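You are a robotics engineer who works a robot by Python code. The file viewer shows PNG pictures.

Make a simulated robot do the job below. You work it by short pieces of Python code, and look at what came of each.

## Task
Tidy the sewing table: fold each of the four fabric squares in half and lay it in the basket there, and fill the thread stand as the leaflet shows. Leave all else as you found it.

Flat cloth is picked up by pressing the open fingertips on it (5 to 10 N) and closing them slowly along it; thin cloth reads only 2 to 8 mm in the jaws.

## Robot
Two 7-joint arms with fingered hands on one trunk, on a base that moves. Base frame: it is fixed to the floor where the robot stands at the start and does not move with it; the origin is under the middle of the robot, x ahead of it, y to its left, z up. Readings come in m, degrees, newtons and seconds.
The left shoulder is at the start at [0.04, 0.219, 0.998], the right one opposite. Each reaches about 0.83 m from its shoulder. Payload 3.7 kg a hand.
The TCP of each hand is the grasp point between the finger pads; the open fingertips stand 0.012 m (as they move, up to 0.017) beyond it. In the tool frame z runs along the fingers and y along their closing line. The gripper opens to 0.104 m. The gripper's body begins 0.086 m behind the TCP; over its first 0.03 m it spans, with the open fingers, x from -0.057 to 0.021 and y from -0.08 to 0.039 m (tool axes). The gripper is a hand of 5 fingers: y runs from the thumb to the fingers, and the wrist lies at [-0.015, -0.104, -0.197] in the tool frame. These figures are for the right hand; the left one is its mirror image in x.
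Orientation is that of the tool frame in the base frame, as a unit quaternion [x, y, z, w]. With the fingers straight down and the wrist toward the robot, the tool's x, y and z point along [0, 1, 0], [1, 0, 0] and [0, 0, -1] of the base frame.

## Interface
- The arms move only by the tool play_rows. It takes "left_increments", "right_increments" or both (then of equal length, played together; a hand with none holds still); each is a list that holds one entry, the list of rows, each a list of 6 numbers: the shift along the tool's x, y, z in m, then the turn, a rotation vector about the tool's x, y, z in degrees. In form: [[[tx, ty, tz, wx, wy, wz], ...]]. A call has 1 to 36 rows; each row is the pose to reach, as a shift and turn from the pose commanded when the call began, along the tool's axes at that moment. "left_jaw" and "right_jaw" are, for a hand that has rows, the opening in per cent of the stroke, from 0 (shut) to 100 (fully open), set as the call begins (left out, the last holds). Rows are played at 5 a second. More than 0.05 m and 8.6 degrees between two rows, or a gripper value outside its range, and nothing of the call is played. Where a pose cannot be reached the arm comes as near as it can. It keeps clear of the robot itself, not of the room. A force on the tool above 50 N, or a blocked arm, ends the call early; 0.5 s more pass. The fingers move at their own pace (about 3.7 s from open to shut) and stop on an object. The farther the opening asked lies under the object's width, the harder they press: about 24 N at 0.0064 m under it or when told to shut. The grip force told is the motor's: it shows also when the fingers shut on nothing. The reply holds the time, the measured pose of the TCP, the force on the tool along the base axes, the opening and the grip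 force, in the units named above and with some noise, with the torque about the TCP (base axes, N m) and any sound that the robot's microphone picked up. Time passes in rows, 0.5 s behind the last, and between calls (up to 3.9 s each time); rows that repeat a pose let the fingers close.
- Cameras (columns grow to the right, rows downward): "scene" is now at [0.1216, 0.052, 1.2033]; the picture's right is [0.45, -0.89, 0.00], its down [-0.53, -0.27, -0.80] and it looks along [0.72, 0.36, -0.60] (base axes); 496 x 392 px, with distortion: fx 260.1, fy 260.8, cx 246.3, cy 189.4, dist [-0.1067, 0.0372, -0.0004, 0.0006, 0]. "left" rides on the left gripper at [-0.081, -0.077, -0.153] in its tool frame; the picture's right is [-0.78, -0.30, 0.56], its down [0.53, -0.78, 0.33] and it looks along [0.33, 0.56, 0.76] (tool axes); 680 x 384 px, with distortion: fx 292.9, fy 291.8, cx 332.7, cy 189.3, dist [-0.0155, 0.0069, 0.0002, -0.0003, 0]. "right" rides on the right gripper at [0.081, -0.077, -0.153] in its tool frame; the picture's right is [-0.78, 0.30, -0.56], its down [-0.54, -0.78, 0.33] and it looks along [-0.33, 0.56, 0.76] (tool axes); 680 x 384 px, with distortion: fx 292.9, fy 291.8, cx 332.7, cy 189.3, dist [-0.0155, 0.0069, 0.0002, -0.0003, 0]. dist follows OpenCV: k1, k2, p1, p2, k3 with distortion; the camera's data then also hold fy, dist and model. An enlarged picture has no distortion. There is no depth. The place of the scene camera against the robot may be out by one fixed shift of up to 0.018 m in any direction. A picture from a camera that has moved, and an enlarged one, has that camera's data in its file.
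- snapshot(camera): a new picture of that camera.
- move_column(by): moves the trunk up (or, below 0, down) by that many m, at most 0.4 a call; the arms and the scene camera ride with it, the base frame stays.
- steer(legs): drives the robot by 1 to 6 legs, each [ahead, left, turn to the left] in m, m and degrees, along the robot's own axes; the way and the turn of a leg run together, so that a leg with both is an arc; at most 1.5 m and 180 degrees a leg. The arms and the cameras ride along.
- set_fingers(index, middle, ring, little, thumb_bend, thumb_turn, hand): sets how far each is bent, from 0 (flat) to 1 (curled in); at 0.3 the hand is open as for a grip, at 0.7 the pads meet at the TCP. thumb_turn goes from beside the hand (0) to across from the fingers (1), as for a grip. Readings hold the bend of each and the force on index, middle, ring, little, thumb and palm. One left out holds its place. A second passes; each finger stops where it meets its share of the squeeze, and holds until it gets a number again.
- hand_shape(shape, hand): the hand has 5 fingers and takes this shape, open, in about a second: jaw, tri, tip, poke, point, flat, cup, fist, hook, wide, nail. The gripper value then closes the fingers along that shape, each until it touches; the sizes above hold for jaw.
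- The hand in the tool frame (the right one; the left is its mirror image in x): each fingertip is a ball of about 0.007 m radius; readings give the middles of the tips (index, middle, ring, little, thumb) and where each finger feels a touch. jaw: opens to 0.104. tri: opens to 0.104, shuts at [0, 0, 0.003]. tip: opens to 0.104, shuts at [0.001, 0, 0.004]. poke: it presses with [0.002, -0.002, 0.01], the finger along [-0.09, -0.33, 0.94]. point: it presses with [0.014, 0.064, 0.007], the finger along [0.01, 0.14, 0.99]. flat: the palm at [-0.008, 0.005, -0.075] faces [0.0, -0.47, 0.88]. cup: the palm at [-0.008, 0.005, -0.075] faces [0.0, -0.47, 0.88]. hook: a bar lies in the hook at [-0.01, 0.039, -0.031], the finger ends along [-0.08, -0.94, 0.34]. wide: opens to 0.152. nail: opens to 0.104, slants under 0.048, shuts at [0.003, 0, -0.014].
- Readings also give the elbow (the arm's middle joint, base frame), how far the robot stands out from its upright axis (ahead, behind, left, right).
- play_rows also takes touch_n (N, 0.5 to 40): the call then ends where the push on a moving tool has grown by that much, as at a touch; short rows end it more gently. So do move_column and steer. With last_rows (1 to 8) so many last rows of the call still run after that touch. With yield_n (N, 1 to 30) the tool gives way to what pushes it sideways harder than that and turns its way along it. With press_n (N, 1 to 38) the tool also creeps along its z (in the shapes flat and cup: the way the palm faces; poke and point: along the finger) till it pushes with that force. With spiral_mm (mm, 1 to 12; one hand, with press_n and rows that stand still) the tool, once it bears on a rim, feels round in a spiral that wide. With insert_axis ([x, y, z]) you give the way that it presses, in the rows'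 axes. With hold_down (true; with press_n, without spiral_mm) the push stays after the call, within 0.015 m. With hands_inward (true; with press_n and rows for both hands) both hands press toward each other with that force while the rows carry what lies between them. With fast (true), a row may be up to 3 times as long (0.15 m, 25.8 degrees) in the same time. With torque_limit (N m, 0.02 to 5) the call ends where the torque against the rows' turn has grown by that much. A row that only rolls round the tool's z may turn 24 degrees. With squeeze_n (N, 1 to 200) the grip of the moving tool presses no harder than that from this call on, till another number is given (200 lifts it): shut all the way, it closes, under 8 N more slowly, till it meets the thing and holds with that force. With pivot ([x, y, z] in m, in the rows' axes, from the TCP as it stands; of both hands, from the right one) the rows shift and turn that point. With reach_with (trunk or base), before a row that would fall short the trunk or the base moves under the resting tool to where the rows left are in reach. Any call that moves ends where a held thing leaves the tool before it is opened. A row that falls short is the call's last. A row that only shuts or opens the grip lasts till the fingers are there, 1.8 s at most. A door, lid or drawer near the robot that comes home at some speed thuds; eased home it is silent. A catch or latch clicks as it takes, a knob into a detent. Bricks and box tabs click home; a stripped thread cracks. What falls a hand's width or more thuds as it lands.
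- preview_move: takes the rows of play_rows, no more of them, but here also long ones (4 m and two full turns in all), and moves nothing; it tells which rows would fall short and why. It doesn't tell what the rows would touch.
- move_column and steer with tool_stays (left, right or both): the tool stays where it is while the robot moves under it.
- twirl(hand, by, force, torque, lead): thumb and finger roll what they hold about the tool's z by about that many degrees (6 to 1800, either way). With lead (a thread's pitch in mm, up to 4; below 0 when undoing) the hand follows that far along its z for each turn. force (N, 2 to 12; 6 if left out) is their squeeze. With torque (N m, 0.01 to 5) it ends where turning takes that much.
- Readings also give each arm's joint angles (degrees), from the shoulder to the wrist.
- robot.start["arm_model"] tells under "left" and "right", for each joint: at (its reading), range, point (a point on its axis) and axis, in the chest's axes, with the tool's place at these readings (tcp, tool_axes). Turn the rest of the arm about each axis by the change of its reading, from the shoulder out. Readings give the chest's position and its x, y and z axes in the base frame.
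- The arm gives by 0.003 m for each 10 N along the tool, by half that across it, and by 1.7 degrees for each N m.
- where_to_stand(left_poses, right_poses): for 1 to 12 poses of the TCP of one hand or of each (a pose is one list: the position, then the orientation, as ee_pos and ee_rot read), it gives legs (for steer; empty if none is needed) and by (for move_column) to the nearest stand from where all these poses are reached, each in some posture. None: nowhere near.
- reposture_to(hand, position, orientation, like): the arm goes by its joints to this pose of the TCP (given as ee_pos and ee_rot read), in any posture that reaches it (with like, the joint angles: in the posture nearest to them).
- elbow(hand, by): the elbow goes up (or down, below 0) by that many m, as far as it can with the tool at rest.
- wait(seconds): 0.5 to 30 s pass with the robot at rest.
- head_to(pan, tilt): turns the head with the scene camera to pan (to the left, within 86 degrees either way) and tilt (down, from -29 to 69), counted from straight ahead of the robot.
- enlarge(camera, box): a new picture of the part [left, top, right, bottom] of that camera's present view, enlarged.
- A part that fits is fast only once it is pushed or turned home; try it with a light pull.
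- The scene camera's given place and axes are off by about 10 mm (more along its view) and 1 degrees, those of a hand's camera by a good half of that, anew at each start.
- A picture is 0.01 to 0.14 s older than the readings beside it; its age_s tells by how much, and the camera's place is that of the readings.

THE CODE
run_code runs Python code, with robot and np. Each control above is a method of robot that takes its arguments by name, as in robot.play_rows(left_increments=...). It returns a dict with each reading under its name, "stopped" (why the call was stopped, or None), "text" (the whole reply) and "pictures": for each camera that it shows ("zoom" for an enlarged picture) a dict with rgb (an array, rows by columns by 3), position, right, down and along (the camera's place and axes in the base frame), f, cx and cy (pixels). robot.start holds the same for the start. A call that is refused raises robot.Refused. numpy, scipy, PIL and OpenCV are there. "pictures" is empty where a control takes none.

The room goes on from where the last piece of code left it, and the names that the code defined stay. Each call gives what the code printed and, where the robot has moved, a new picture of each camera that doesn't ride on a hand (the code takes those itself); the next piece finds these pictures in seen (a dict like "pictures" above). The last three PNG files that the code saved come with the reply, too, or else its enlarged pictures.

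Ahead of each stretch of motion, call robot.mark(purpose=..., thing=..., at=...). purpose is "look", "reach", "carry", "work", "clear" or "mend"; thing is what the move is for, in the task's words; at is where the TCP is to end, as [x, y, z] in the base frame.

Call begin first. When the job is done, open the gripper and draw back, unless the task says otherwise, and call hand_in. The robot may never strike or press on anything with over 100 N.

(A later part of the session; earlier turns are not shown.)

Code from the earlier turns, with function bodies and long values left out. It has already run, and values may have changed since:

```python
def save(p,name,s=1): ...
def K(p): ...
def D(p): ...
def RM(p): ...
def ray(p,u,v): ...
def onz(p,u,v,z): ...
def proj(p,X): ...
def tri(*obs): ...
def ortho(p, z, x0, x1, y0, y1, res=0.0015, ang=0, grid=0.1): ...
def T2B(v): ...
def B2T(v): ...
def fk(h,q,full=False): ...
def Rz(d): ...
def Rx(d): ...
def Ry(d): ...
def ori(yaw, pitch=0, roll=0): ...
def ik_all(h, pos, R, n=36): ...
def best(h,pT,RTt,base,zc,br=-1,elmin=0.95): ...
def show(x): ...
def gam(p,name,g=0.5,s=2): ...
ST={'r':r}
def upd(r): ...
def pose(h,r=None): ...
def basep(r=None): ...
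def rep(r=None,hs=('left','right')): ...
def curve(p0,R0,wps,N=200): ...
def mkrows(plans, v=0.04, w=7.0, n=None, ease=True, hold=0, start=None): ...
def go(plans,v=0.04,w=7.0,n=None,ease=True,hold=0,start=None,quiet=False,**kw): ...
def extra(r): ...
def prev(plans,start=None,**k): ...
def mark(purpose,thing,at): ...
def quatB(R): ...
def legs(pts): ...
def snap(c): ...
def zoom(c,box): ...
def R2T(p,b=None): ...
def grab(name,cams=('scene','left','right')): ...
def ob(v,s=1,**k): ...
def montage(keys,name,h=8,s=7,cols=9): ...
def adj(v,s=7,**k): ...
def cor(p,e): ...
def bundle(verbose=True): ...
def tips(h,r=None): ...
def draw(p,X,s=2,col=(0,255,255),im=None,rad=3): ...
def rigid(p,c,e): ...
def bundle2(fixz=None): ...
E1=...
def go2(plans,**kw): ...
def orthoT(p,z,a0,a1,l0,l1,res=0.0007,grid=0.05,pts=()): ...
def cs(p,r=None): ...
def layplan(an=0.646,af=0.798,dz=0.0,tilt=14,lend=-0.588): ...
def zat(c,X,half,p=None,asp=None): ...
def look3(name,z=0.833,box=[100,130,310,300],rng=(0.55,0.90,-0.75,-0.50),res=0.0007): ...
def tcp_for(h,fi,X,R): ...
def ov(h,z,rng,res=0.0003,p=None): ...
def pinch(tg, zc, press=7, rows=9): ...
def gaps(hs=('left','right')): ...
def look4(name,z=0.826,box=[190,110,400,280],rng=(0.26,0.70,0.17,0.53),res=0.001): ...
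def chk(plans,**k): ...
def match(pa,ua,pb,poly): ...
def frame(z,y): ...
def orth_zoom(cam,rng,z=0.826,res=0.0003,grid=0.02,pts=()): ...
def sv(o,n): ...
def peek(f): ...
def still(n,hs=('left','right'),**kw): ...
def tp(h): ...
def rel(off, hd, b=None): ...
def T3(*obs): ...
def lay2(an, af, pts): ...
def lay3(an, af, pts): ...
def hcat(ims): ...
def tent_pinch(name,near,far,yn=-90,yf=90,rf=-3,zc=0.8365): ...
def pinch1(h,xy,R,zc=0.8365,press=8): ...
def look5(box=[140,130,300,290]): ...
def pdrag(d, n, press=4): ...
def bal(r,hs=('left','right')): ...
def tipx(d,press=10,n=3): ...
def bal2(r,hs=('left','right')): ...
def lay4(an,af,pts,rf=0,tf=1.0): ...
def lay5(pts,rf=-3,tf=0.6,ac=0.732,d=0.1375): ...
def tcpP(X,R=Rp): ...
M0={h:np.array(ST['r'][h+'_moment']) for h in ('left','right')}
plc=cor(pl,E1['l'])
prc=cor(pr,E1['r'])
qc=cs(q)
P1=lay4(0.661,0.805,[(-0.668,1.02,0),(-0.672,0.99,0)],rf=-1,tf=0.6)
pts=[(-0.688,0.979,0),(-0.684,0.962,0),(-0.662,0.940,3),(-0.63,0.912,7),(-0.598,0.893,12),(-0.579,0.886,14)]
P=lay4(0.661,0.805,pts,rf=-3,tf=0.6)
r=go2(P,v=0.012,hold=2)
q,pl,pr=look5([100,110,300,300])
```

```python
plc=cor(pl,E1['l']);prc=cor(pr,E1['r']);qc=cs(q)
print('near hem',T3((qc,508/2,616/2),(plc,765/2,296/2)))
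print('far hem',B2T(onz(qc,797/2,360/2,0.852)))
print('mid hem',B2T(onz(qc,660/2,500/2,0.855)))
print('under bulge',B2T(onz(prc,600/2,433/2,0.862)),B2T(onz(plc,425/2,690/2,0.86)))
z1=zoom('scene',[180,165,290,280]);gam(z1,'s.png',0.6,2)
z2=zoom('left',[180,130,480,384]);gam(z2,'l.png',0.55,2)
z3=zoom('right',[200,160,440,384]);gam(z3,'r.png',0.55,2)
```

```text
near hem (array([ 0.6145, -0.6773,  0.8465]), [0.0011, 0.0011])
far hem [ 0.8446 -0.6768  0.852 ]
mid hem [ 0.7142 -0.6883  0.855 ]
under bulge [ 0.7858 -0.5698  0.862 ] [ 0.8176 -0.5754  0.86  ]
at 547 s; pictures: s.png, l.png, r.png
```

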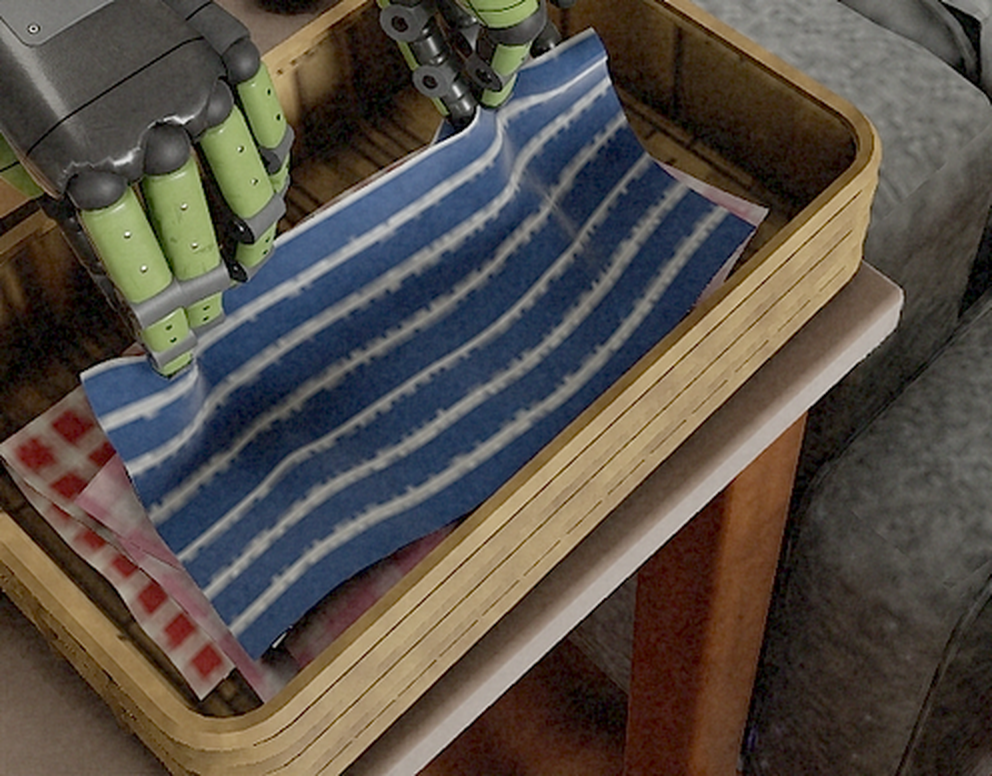

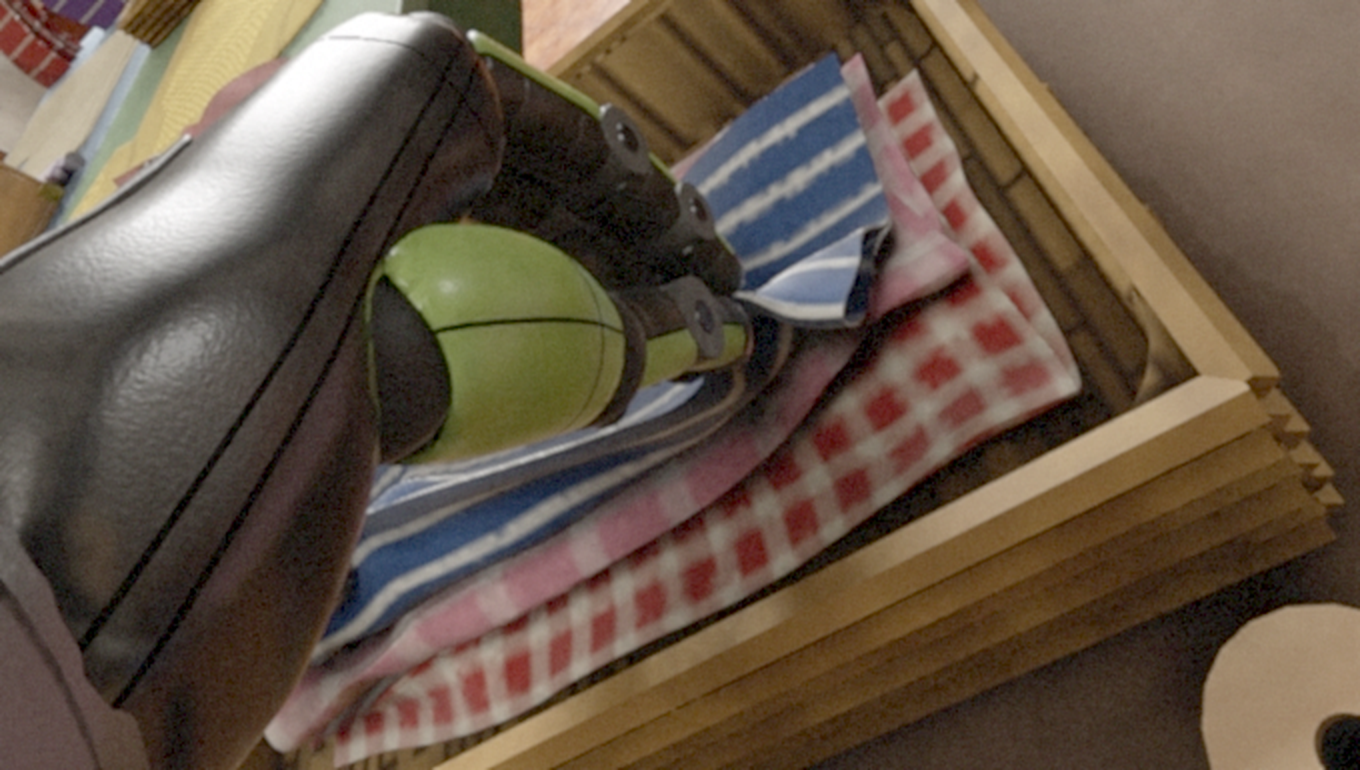

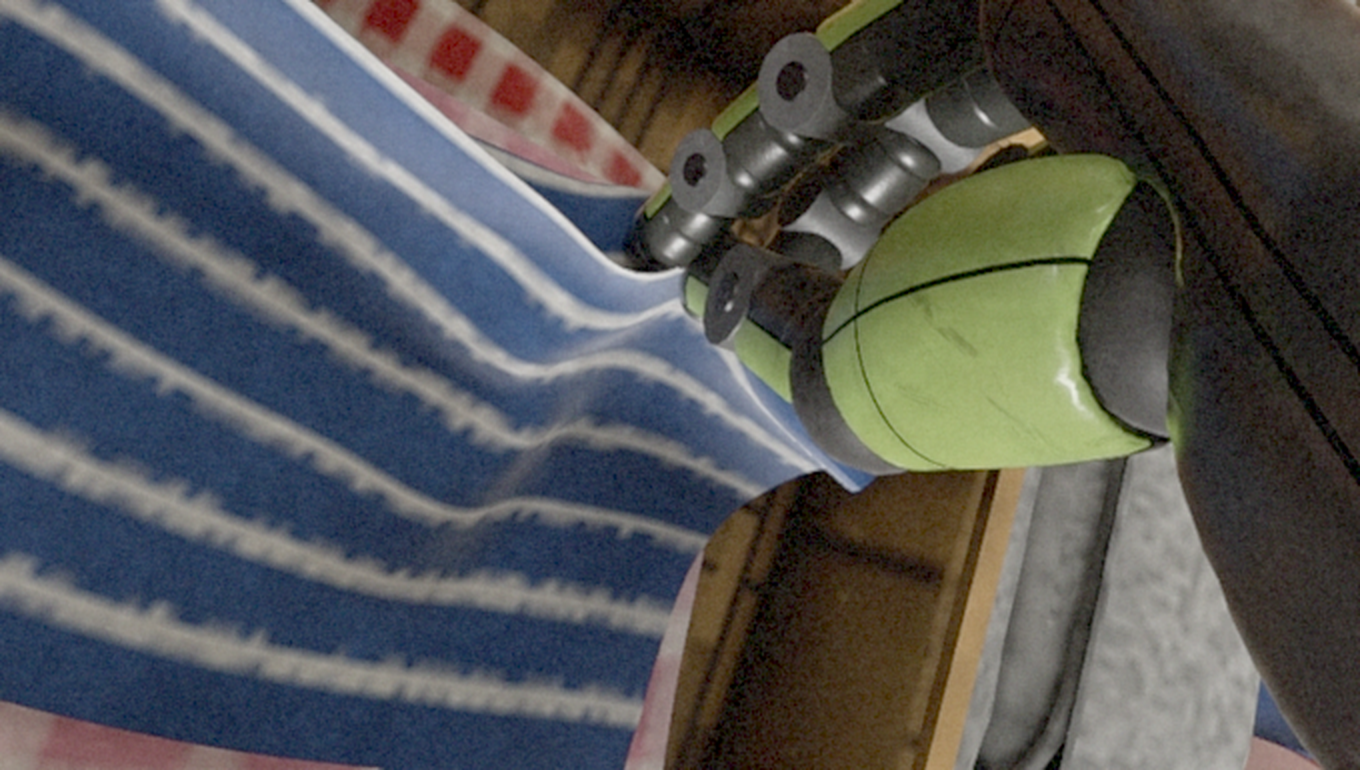

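```python
P={'left':[(np.array([0.6615,-0.567,0.891]),ori(-90+2,14))],'right':[(np.array([0.805,-0.557,0.893]),ori(90+2,-8.4,-3))]}
chk(P,v=0.008)
mark('work','blue fabric square',[0.733,-0.562,0.892])
r=go2(P,v=0.008,hold=2);gaps()
q=zoom('scene',[160,150,290,280]);gam(q,'s.png',0.6,2)
z2=zoom('left',[180,130,480,384]);gam(z2,'l.png',0.55,2)
z3=zoom('right',[200,160,440,384]);gam(z3,'r.png',0.55,2)
```

```text
t 553.4 stopped None base [ 0.4266 -0.9947 45.    ] chest 1.2023
  left [ 0.6626 -0.5676  0.8912] zax [ 0.008 -0.243 -0.97 ] yaw -88.2 F [ 0.3  0.1 -0.5] w 0.0 ff [0.0, 0.0, 0.0, 0.1, 0.0, 0.1] q [  71   28  -81   57  125  -96 -107]
  right [ 0.8057 -0.5579  0.893 ] zax [ 0.063 -0.142 -0.988] yaw 92.4 F [-0.9  0.5 -0.2] w 0.0 ff [0.1, 0.0, 0.1, 0.1, 0.0, 0.0] q [  89    7 -109   66   86  -45   15]
   > left joints allow a turn about the tool's z of: [70.0, -260.0]
   > right joints allow a turn about the tool's z of: [90.0, -40.0]
left gaps [0.0128 0.0109] [[-0.0073, 0.0138, 0.0049], [0.0069, 0.0022, 0.0055], [-0.0037, 0.0017, 0.0028]] [0.0, 0.0, 0.0, 0.1, 0.0, 0.1]
right gaps [0.0113 0.0146] [[0.0126, 0.0039, 0.0041], [-0.0112, 0.0041, 0.0021], [0.0026, -0.0004, 0.0009]] [0.1, 0.0, 0.1, 0.1, 0.0, 0.0]
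at 555 s; pictures: scene, s.png, l.png, r.png
```

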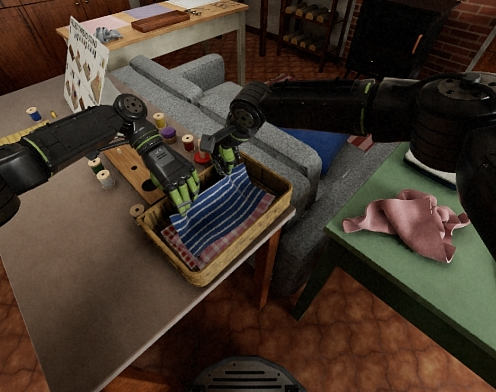

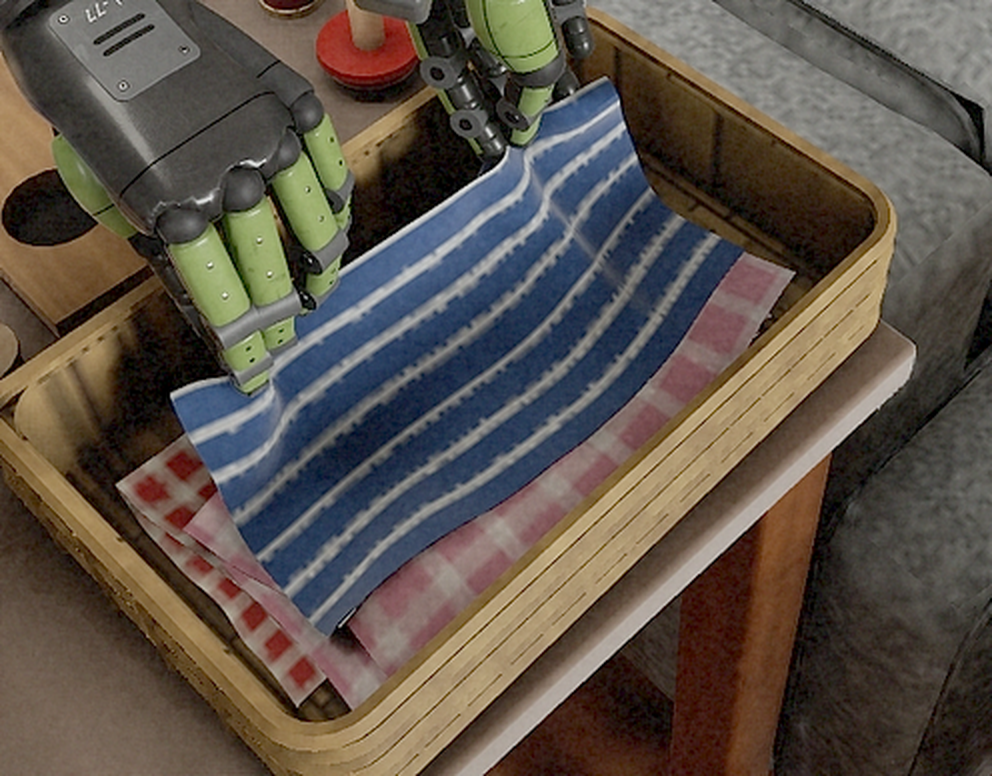

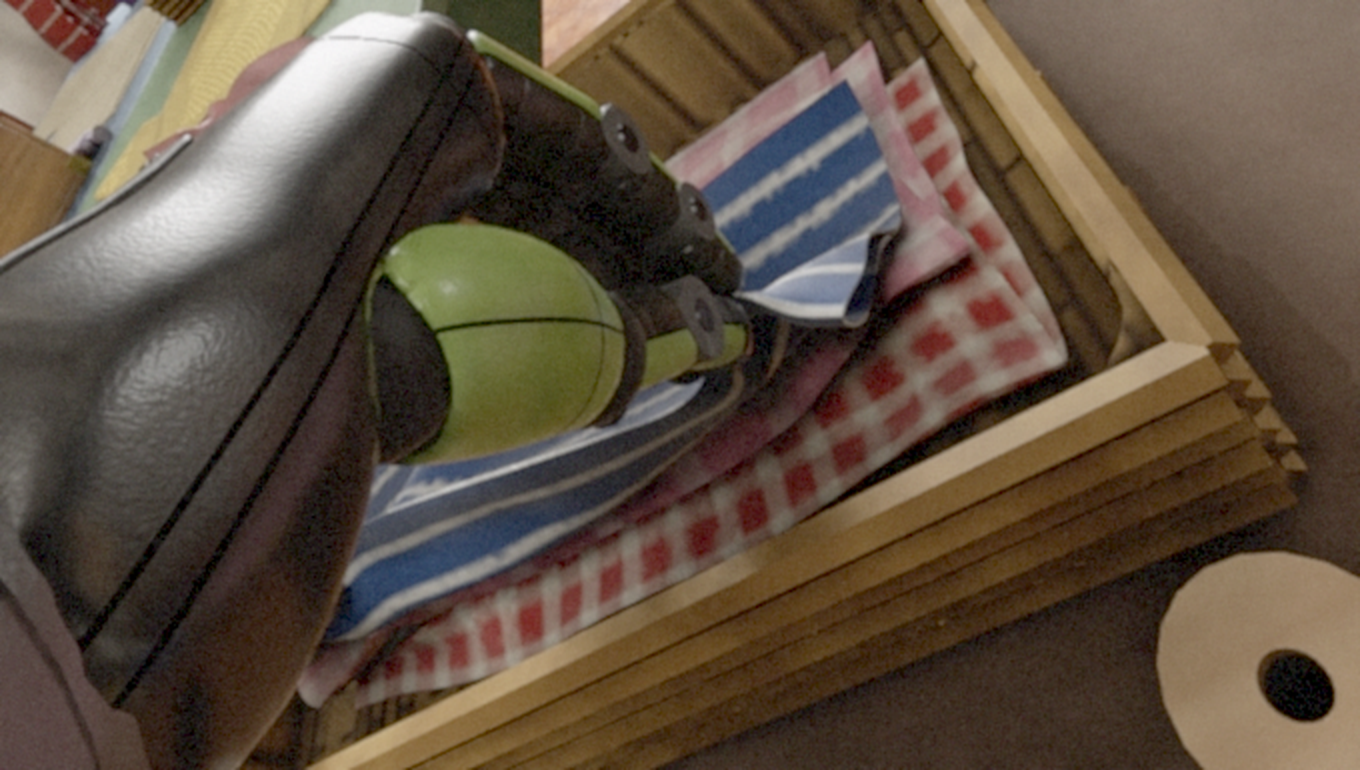

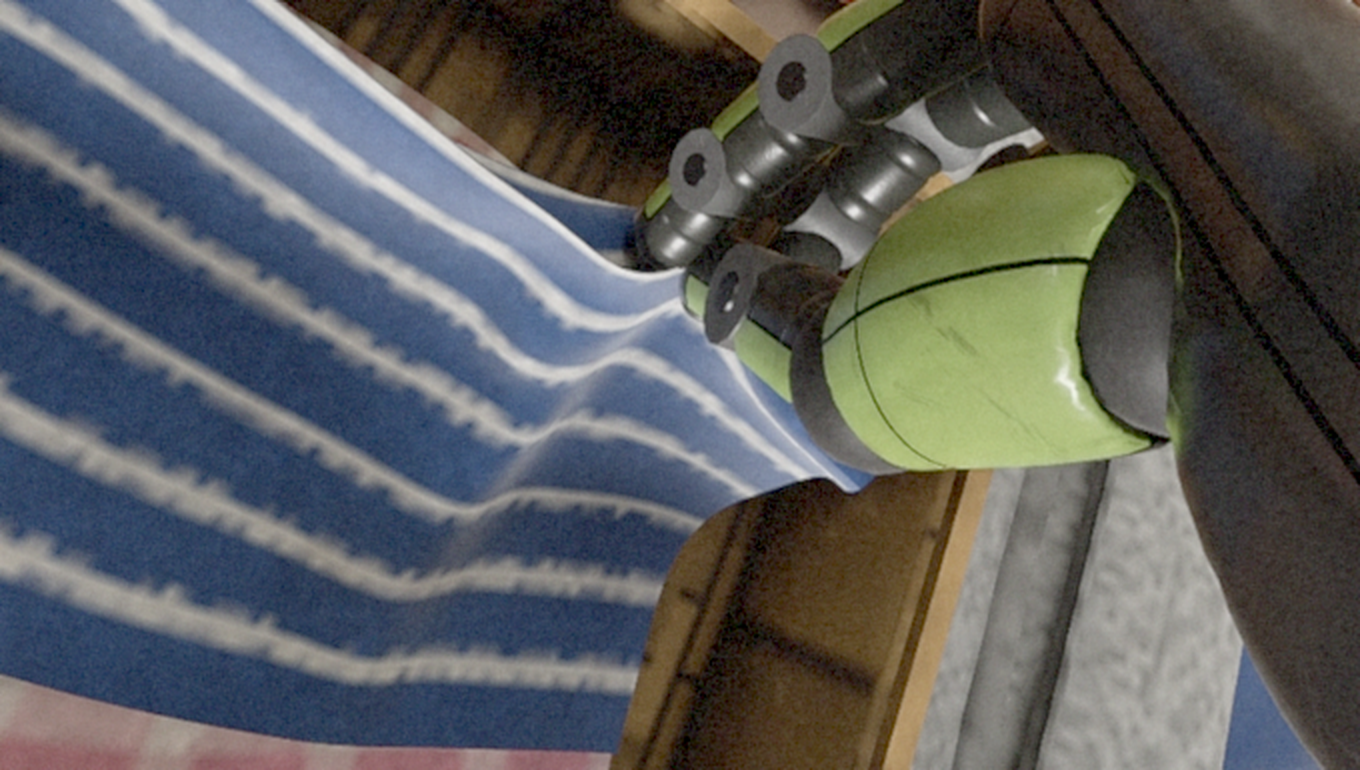

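```python
P={'left':[(np.array([0.6615,-0.566,0.882]),ori(-90+2,14))],'right':[(np.array([0.805,-0.559,0.885]),ori(90+2,-8.4,-3))]}
r=go2(P,v=0.006,touch_n=4,quiet=True);rep(r)
mark('clear','blue fabric square',[0.733,-0.58,0.94])
r=still(5,left_jaw=22,right_jaw=22);rep(r)
P={'left':[(np.array([0.6615,-0.568,0.905]),ori(-90+2,12)),(np.array([0.66,-0.585,0.945]),ori(-90,6))],'right':[(np.array([0.805,-0.562,0.907]),ori(90+2,-7,-3)),(np.array([0.805,-0.58,0.945]),ori(90,-3,0))]}
r=go2(P,v=0.02,hold=1)
q,pl,pr=look5([160,150,290,280])
```

```text
t 560.9 stopped None base [ 0.4266 -0.9947 45.    ] chest 1.202
  left [ 0.6624 -0.5671  0.8823] zax [ 0.008 -0.243 -0.97 ] yaw -88.3 F [ 0.1 -0.  -0.3] w 0.0 ff [0.1, 0.0, 0.0, 0.1, 0.0, 0.0] q [  71   28  -83   55  126  -95 -108]
  right [ 0.8055 -0.5593  0.8847] zax [ 0.063 -0.142 -0.988] yaw 92.4 F [-0.7  0.3  0.1] w 0.0 ff [0.0, 0.0, 0.0, 0.0, 0.0, 0.0] q [  88    7 -109   66   85  -44   16]
t 562.6 stopped None base [ 0.4266 -0.9947 45.    ] chest 1.202
  left [ 0.6627 -0.5669  0.8819] zax [ 0.008 -0.243 -0.97 ] yaw -88.2 F [ 0.   0.1 -0.3] w 0.024 ff [0.0, 0.1, 0.0, 0.0, 0.0, 0.1] q [  71   28  -83   55  126  -95 -109]
  right [ 0.8056 -0.5592  0.8849] zax [ 0.063 -0.142 -0.988] yaw 92.4 F [-0.6  0.3  0.1] w 0.0236 ff [0.1, 0.1, 0.0, 0.1, 0.0, 0.0] q [  88    7 -109   66   85  -44   16]
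t 564.4 stopped None base [ 0.4266 -0.9947 45.    ] chest 1.2014
  left [ 0.6607 -0.5856  0.945 ] zax [ 0.002 -0.104 -0.995] yaw -90.0 F [ 0.2  0.4 -0.1] w 0.0236 ff [0.0, 0.0, 0.0, 0.1, 0.0, 0.1] q [ 79  33 -84  73 124 -91 -96]
  right [ 0.8058 -0.5809  0.945 ] zax [-0.002 -0.05  -0.999] yaw 90.2 F [-0.3  0.2  0.3] w 0.0236 ff [0.1, 0.0, 0.0, 0.0, 0.0, 0.0] q [  95   17 -108   80   84  -43   24]
   > left joints allow a turn about the tool's z of: [90.0, -240.0]
   > right joints allow a turn about the tool's z of: [110.0, -70.0]
at 564 s; pictures: scene, s.png, l.png, r.png
```

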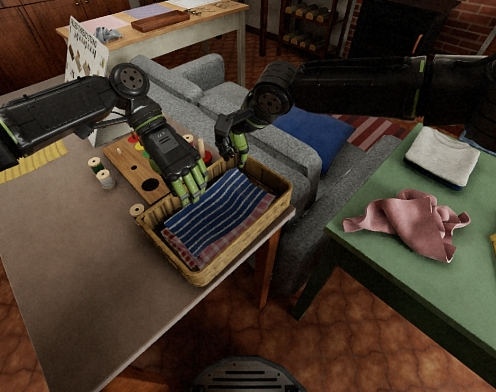

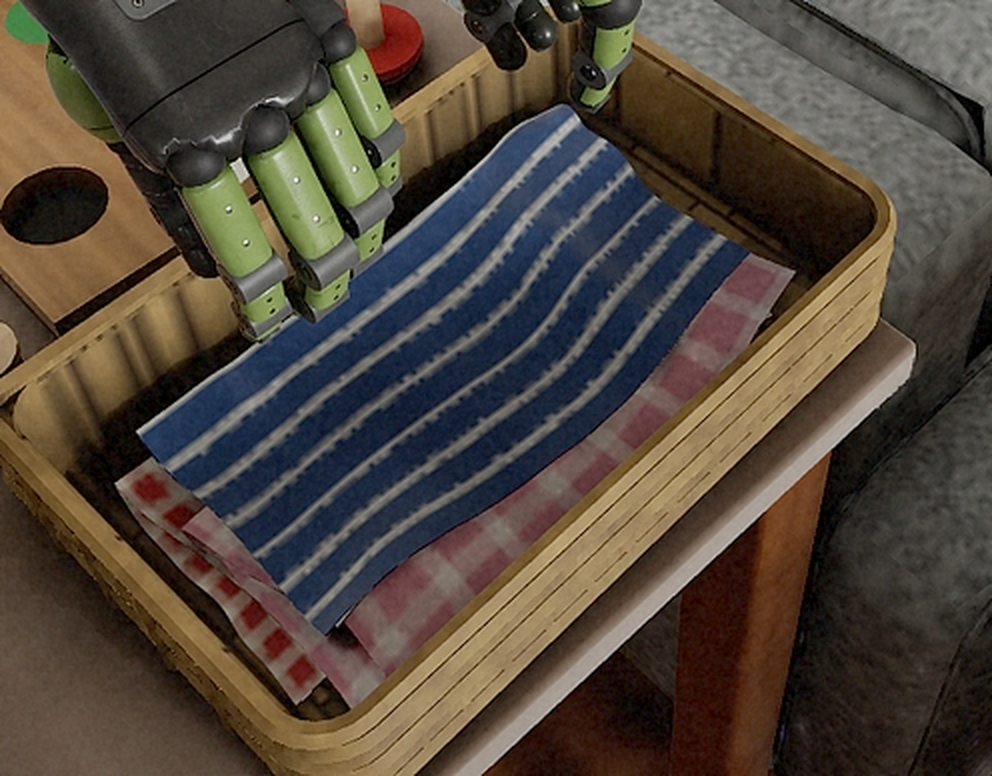

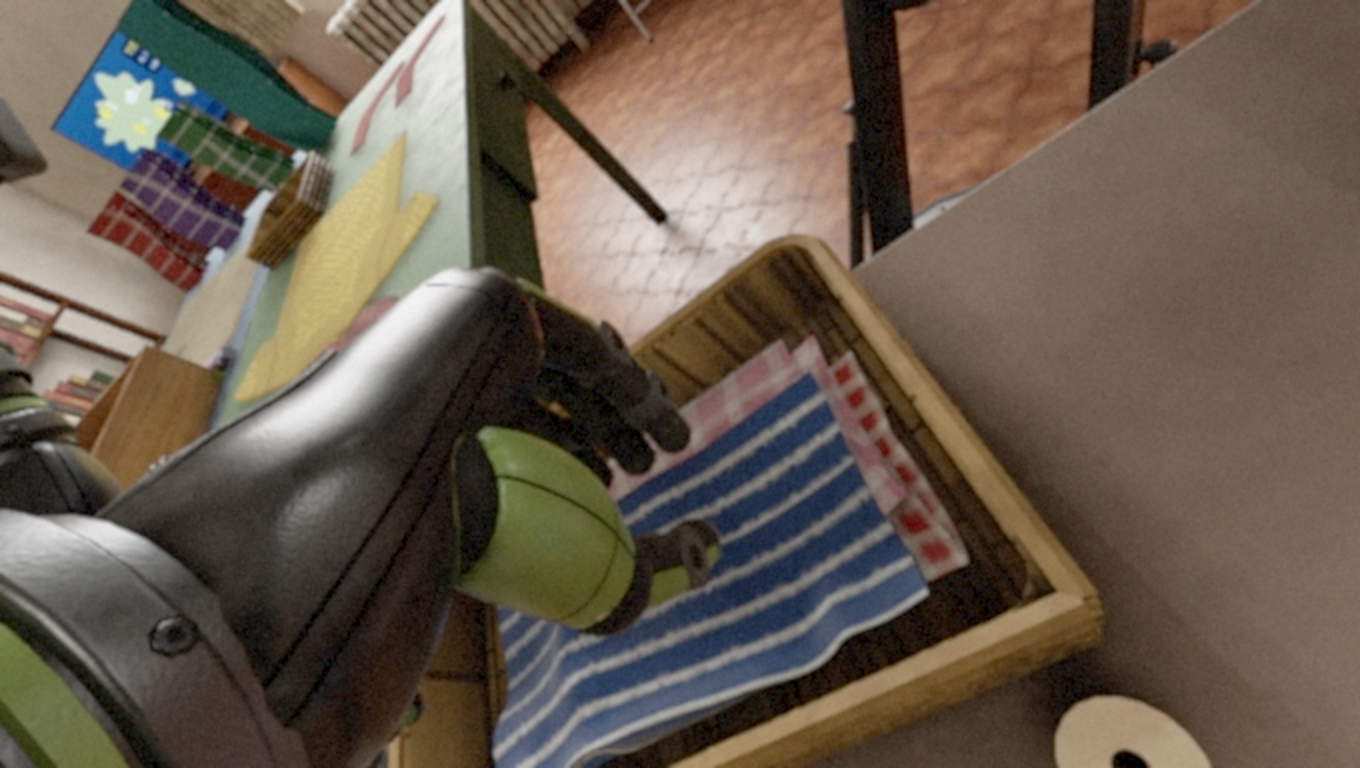

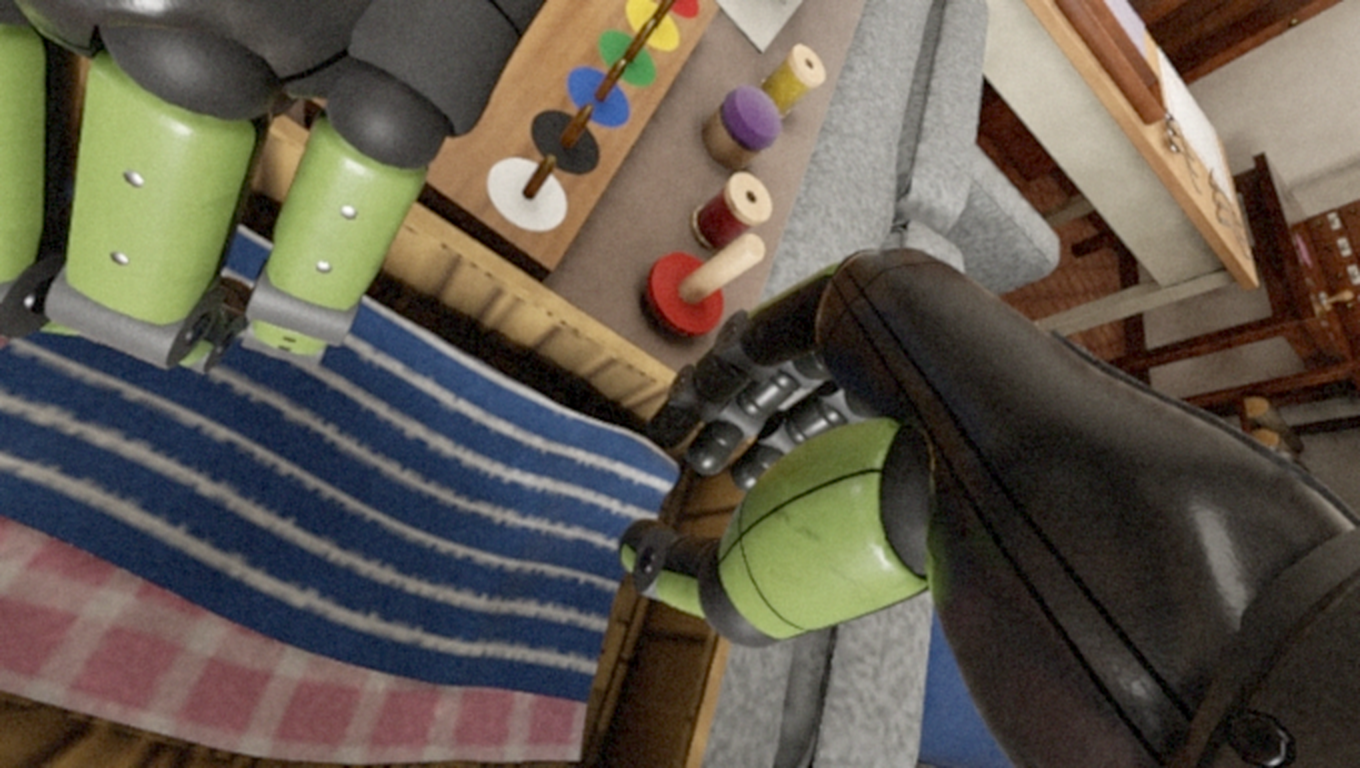

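```python
plc=cor(pl,E1['l']);prc=cor(pr,E1['r']);qc=cs(q)
print('near fold',T3((qc,137/2,432/2),(plc,929/2,594/2),(prc,240/2,227/2)))
print('near hem',T3((qc,327/2,634/2),(plc,811/2,374/2)))
print('far hem',T3((qc,746/2,252/2),(prc,586/2,701/2)))
print('far fold',T3((qc,567/2,104/2),(prc,680/2,468/2)))
SC={'scene':zoom('scene',[80,100,230,230]),'right':pr,'left':pl,'base':basep()}
b=basep()
P={'left':[(np.array([b[0]+0.29,b[1]+0.306,0.965]),ori(-92.7,0))],'right':[(np.array([b[0]+0.45,b[1]+0.298,0.965]),ori(87.3,0))]}
chk(P,v=0.04)
mark('clear','blue fabric square',[b[0]+0.37,b[1]+0.30,0.965])
r=go2(P,v=0.04,left_jaw=34,right_jaw=34)
mark('reach','yellow fabric square',[0.42,0.047,0.965])
r=upd(robot.steer(legs=legs([(0.17,-1.02,45),(-0.03,-0.80,45),(-0.02,-0.55,45),(0.05,-0.255,45)])));CMD={}
rep(r)
q,pl,pr=look5([180,120,370,290])
```

```text
near fold (array([ 0.6259, -0.5409,  0.8399]), [0.0097, 0.009, 0.0133])
near hem (array([ 0.618 , -0.6596,  0.8464]), [0.0021, 0.0021])
far hem (array([ 0.8607, -0.6427,  0.8333]), [0.0008, 0.0008])
far fold (array([ 0.8641, -0.5243,  0.8379]), [0.0006, 0.0006])
t 566.7 stopped None base [ 0.4266 -0.9947 45.    ] chest 1.2025
  left [ 0.7177 -0.6891  0.9651] zax [ 0.004  0.003 -1.   ] yaw -92.4 F [ 0.1 -0.   0.1] w 0.0336 ff [0.0, 0.1, 0.0, 0.0, 0.0, 0.1] q [ 82  21 -86  82 119 -83 -80]
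  right [ 0.8774 -0.6974  0.9649] zax [-0.002  0.001 -1.   ] yaw 87.6 F [-0.6  0.2  0.3] w 0.0348 ff [0.0, 0.0, 0.0, 0.0, 0.1, 0.0] q [  99   42 -110  101   81  -40   22]
   > left joints allow a turn about the tool's z of: [110.0, -220.0]
   > right joints allow a turn about the tool's z of: [120.0, -160.0]
t 574.1 stopped None base [ 0.053  -0.2575 44.7   ] chest 1.2024
  left [0.3415 0.049  0.9646] zax [ 0.004 -0.    -1.   ] yaw -92.7 F [-0.4 -0.2 -0.2] w 0.0336 ff [0.0, 0.0, 0.0, 0.0, 0.0, 0.0] q [ 82  21 -86  82 119 -82 -80]
  right [0.5013 0.0408 0.9646] zax [-0.002  0.001 -1.   ] yaw 87.2 F [-0.6  0.3 -0.1] w 0.0348 ff [0.1, 0.0, 0.0, 0.1, 0.0, 0.0] q [  99   42 -110  101   80  -40   22]
at 574 s; pictures: scene, s.png, l.png, r.png
```

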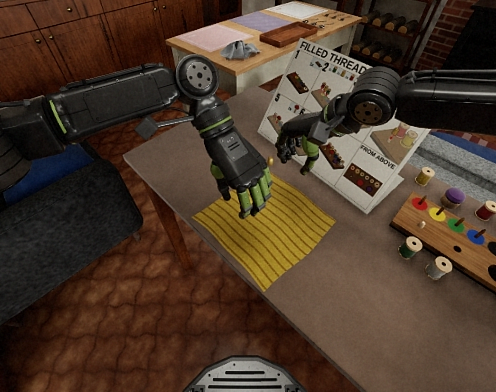

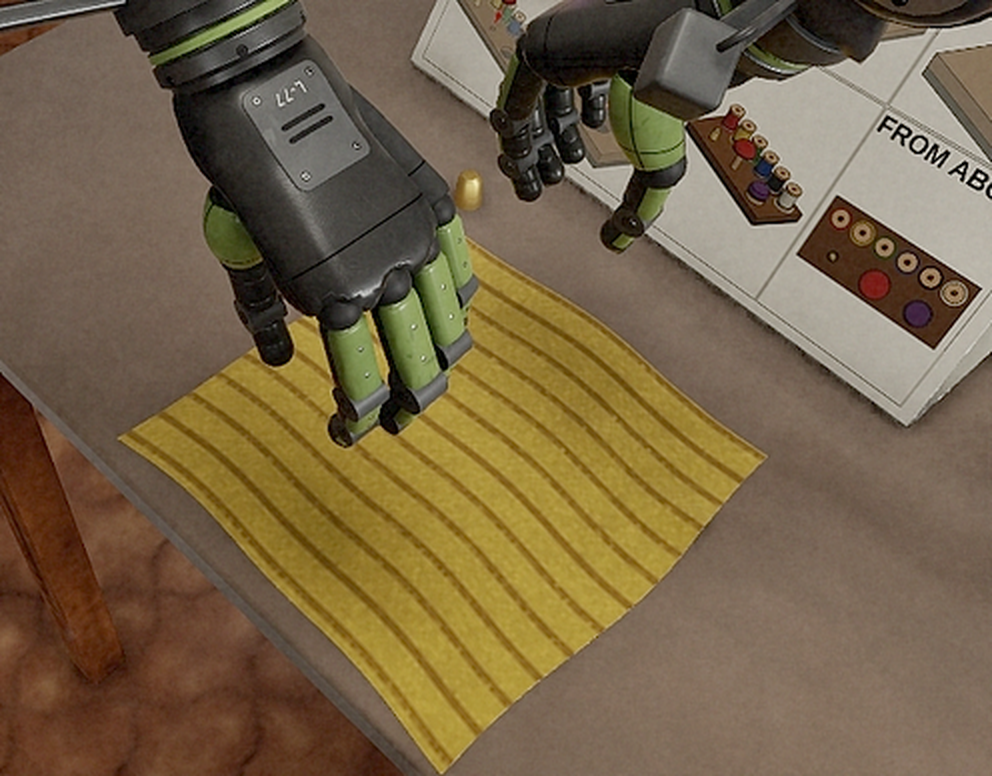

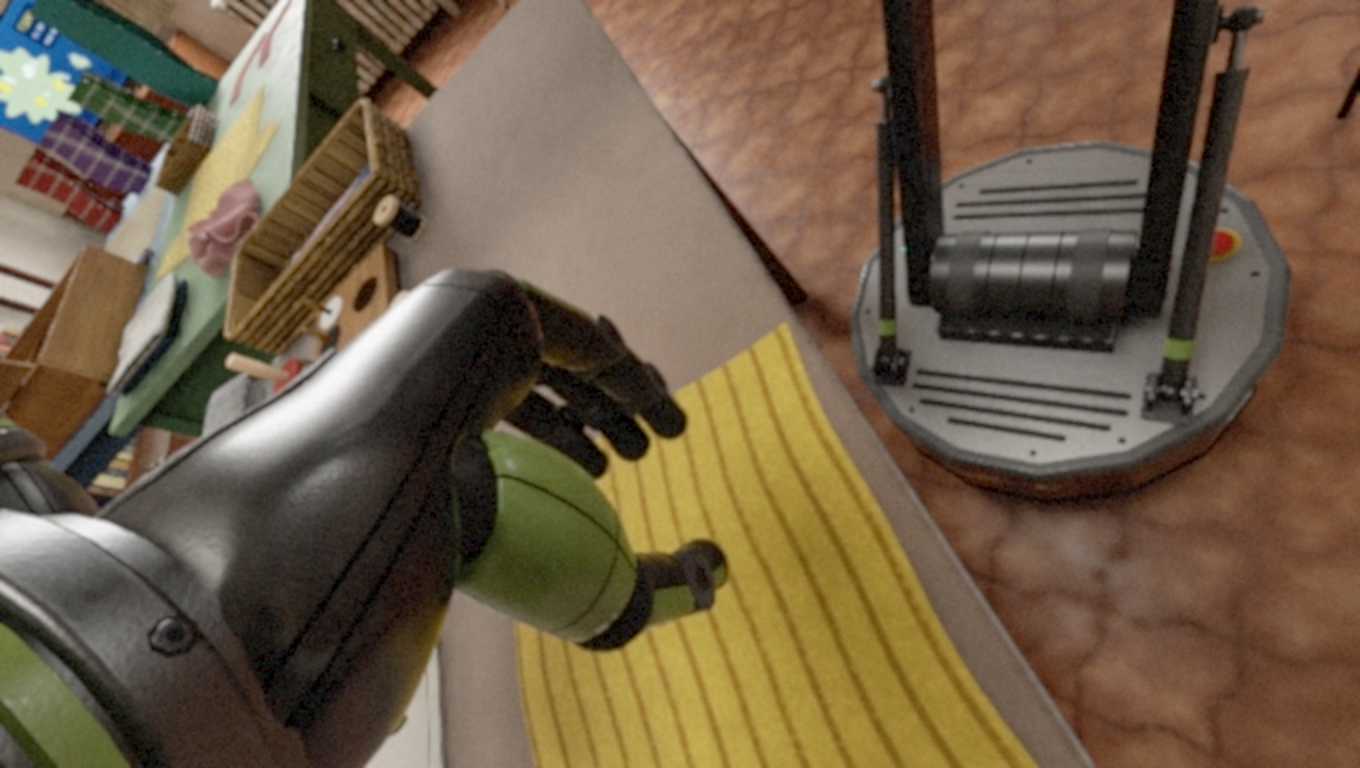

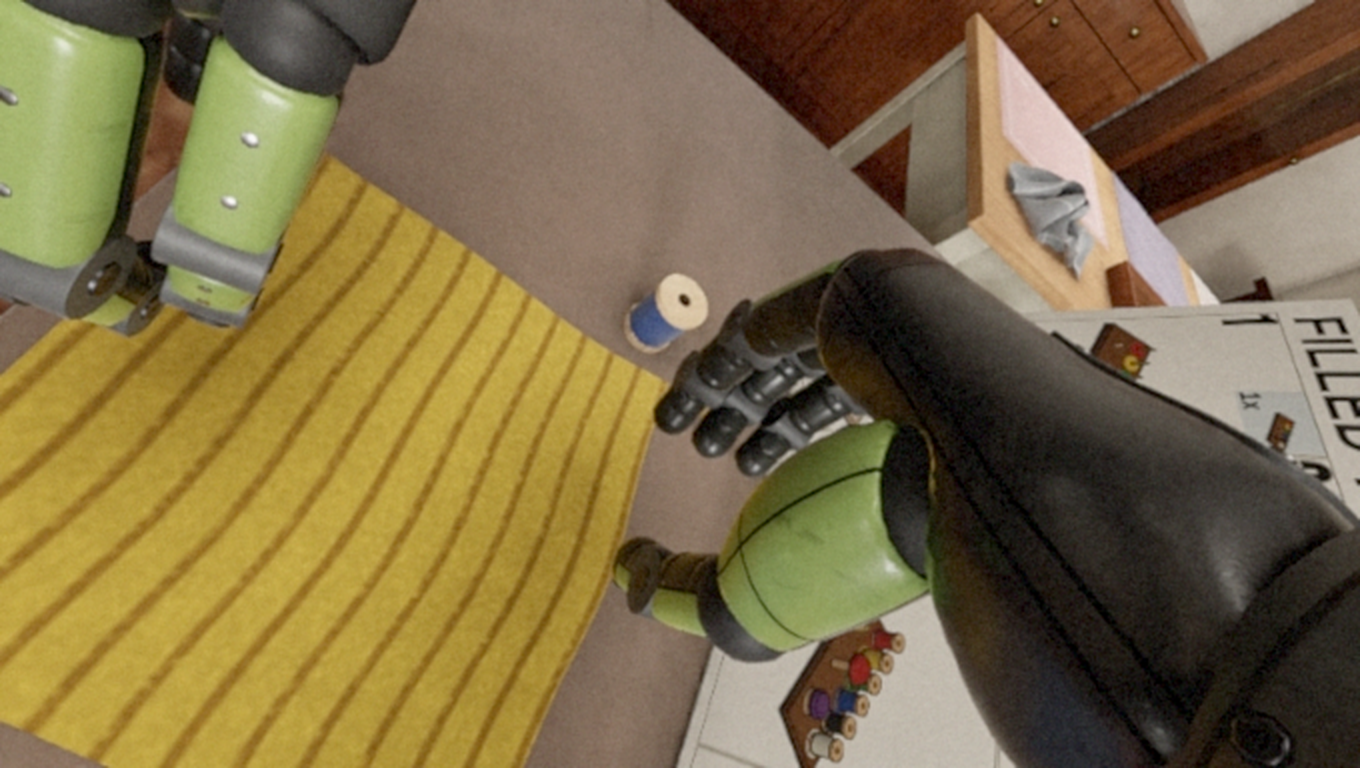

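```python
plc=cor(pl,E1['l']);prc=cor(pr,E1['r']);qc=cs(q)
Z=0.8255
for n,(u,v) in dict(NL=(118,438),NR=(442,773),FR=(768,456),R1=(600,637),R2=(680,560),L1=(250,355),L2=(290,325)).items(): print('scene',n,B2T(onz(qc,u/2,v/2,Z)))
for n,(u,v) in dict(NR=(787,323),R1=(700,377),Nmid=(895,535),N2=(1033,765),F=(516,640)).items(): print('left',n,B2T(onz(plc,u/2,v/2,Z)))
for n,(u,v) in dict(NL=(331,154),L1=(400,204),L2=(500,272),L3=(610,351),FL=(669,384),R1=(0,722),R2=(110,765),F1=(625,535),F2=(580,640),F3=(530,760),N1=(62,322),N2=(0,376)).items(): print('right',n,B2T(onz(prc,u/2,v/2,Z)))
SD={'scene':zoom('scene',[376,150,496,290]),'right':pr,'left':pl,'base':basep()}
print(M0, ST['r']['left_moment'],ST['r']['right_moment'])
```

```text
scene NL [0.3037 0.1795 0.8255]
scene NR [ 0.2937 -0.0677  0.8255]
scene FR [ 0.5429 -0.0822  0.8255]
scene R1 [ 0.3954 -0.0795  0.8255]
scene R2 [ 0.4572 -0.0837  0.8255]
scene L1 [0.3931 0.1705 0.8255]
scene L2 [0.4248 0.1703 0.8255]
left NR [ 0.2975 -0.0678  0.8255]
left R1 [ 0.3607 -0.0741  0.8255]
left Nmid [0.3103 0.0648 0.8255]
left N2 [0.3124 0.1606 0.8255]
left F [0.5541 0.0062 0.8255]
right NL [0.3322 0.1785 0.8255]
right L1 [0.3717 0.1748 0.8255]
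right L2 [0.4336 0.1716 0.8255]
right L3 [0.5123 0.1649 0.8255]
right FL [0.5574 0.167  0.8255]
right R1 [ 0.3722 -0.0749  0.8255]
right R2 [ 0.4052 -0.0795  0.8255]
right F1 [0.5597 0.0651 0.8255]
right F2 [0.5533 0.0071 0.8255]
right F3 [ 0.5481 -0.0463  0.8255]
right N1 [0.3055 0.0442 0.8255]
right N2 [0.3048 0.0182 0.8255]
{'left': array([-0.08, -0.05, -0.02]), 'right': array([ 0.01, -0.04, -0.02])} [0.04, -0.01, 0.02] [0.03, -0.09, -0.04]
at 574 s; pictures: 883_zoom.png
```

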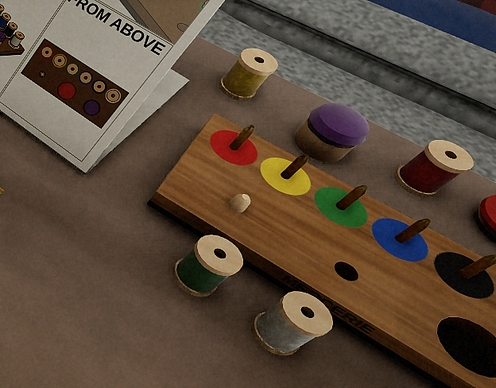

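```python
near=(0.354,0.0523);far=(0.509,0.0412);RN=ori(-93,-0.4);RF=ori(88.5,0.3,0);zc=0.8365
mark('reach','yellow fabric square',[0.43,0.047,zc])
A={'left':[(np.array([*near,zc+0.010]),RN)],'right':[(np.array([*far,zc+0.010]),RF)]}
chk(A,v=0.03)
r=go2(A,v=0.03,w=4,quiet=True,hold=3);rep(r)
M0={h:np.array(r[h+'_moment']) for h in('left','right')};print(M0)
r=go2({'left':[(np.array([*near,zc+0.001]),RN)],'right':[(np.array([*far,zc+0.001]),RF)]},v=0.004,ease=False,touch_n=3,quiet=True)
mark('work','yellow fabric square',[0.43,0.047,zc])
r=still(5,press_n=7);rep(r);bal2(r)
q,pl,pr=look5([180,140,350,300])
```

```text
t 575.9 stopped None base [ 0.053  -0.2575 44.7   ] chest 1.2025
  left [0.3542 0.0518 0.8463] zax [ 0.001  0.011 -1.   ] yaw -93.2 F [-0.4  0.3 -0.1] w 0.0336 ff [0.0, 0.1, 0.0, 0.0, 0.0, 0.0] q [ 72  16 -90  70 112 -77 -90]
  right [0.5086 0.0406 0.8462] zax [ 0.     0.004 -1.   ] yaw 88.2 F [-0.6 -0.1  0.4] w 0.0348 ff [0.0, 0.0, 0.1, 0.0, 0.0, 0.0] q [  85   38 -113   92   69  -28   24]
{'left': array([-0.01, -0.07,  0.02]), 'right': array([ 0.04, -0.06, -0.04])}
t 578.5 stopped None base [ 0.053  -0.2575 44.6   ] chest 1.2026
  left [0.354  0.0514 0.8367] zax [ 0.     0.004 -1.   ] yaw -93.3 F [-1.2  0.6  8.2] w 0.0352 ff [0.0, 0.1, 0.0, 0.0, 0.2, 0.1] q [ 70  15 -90  68 112 -77 -92]
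  right [0.5095 0.0413 0.8352] zax [ 0.002  0.008 -1.   ] yaw 88.1 F [ 0.5 -1.   7.5] w 0.0368 ff [0.0, 0.0, 0.0, 0.1, 0.3, 0.1] q [  84   37 -113   90   68  -27   23]
left N 8.2 load centre y 0.0078 x -0.0109 [[-0.0068, 0.0238, 0.0045], [0.011, 0.0253, 0.004], [0.0277, 0.0249, -0.0005], [0.0427, 0.0267, -0.0123], [-0.0006, -0.0256, 0.0031]]
right N 7.5 load centre y -0.0154 x -0.0023 [[0.0054, 0.024, 0.0039], [-0.0112, 0.0261, 0.004], [-0.0274, 0.0244, -0.0006], [-0.0437, 0.0269, -0.0121], [0.0004, -0.0265, 0.0031]]
at 579 s; pictures: scene, s.png, l.png, r.png
```

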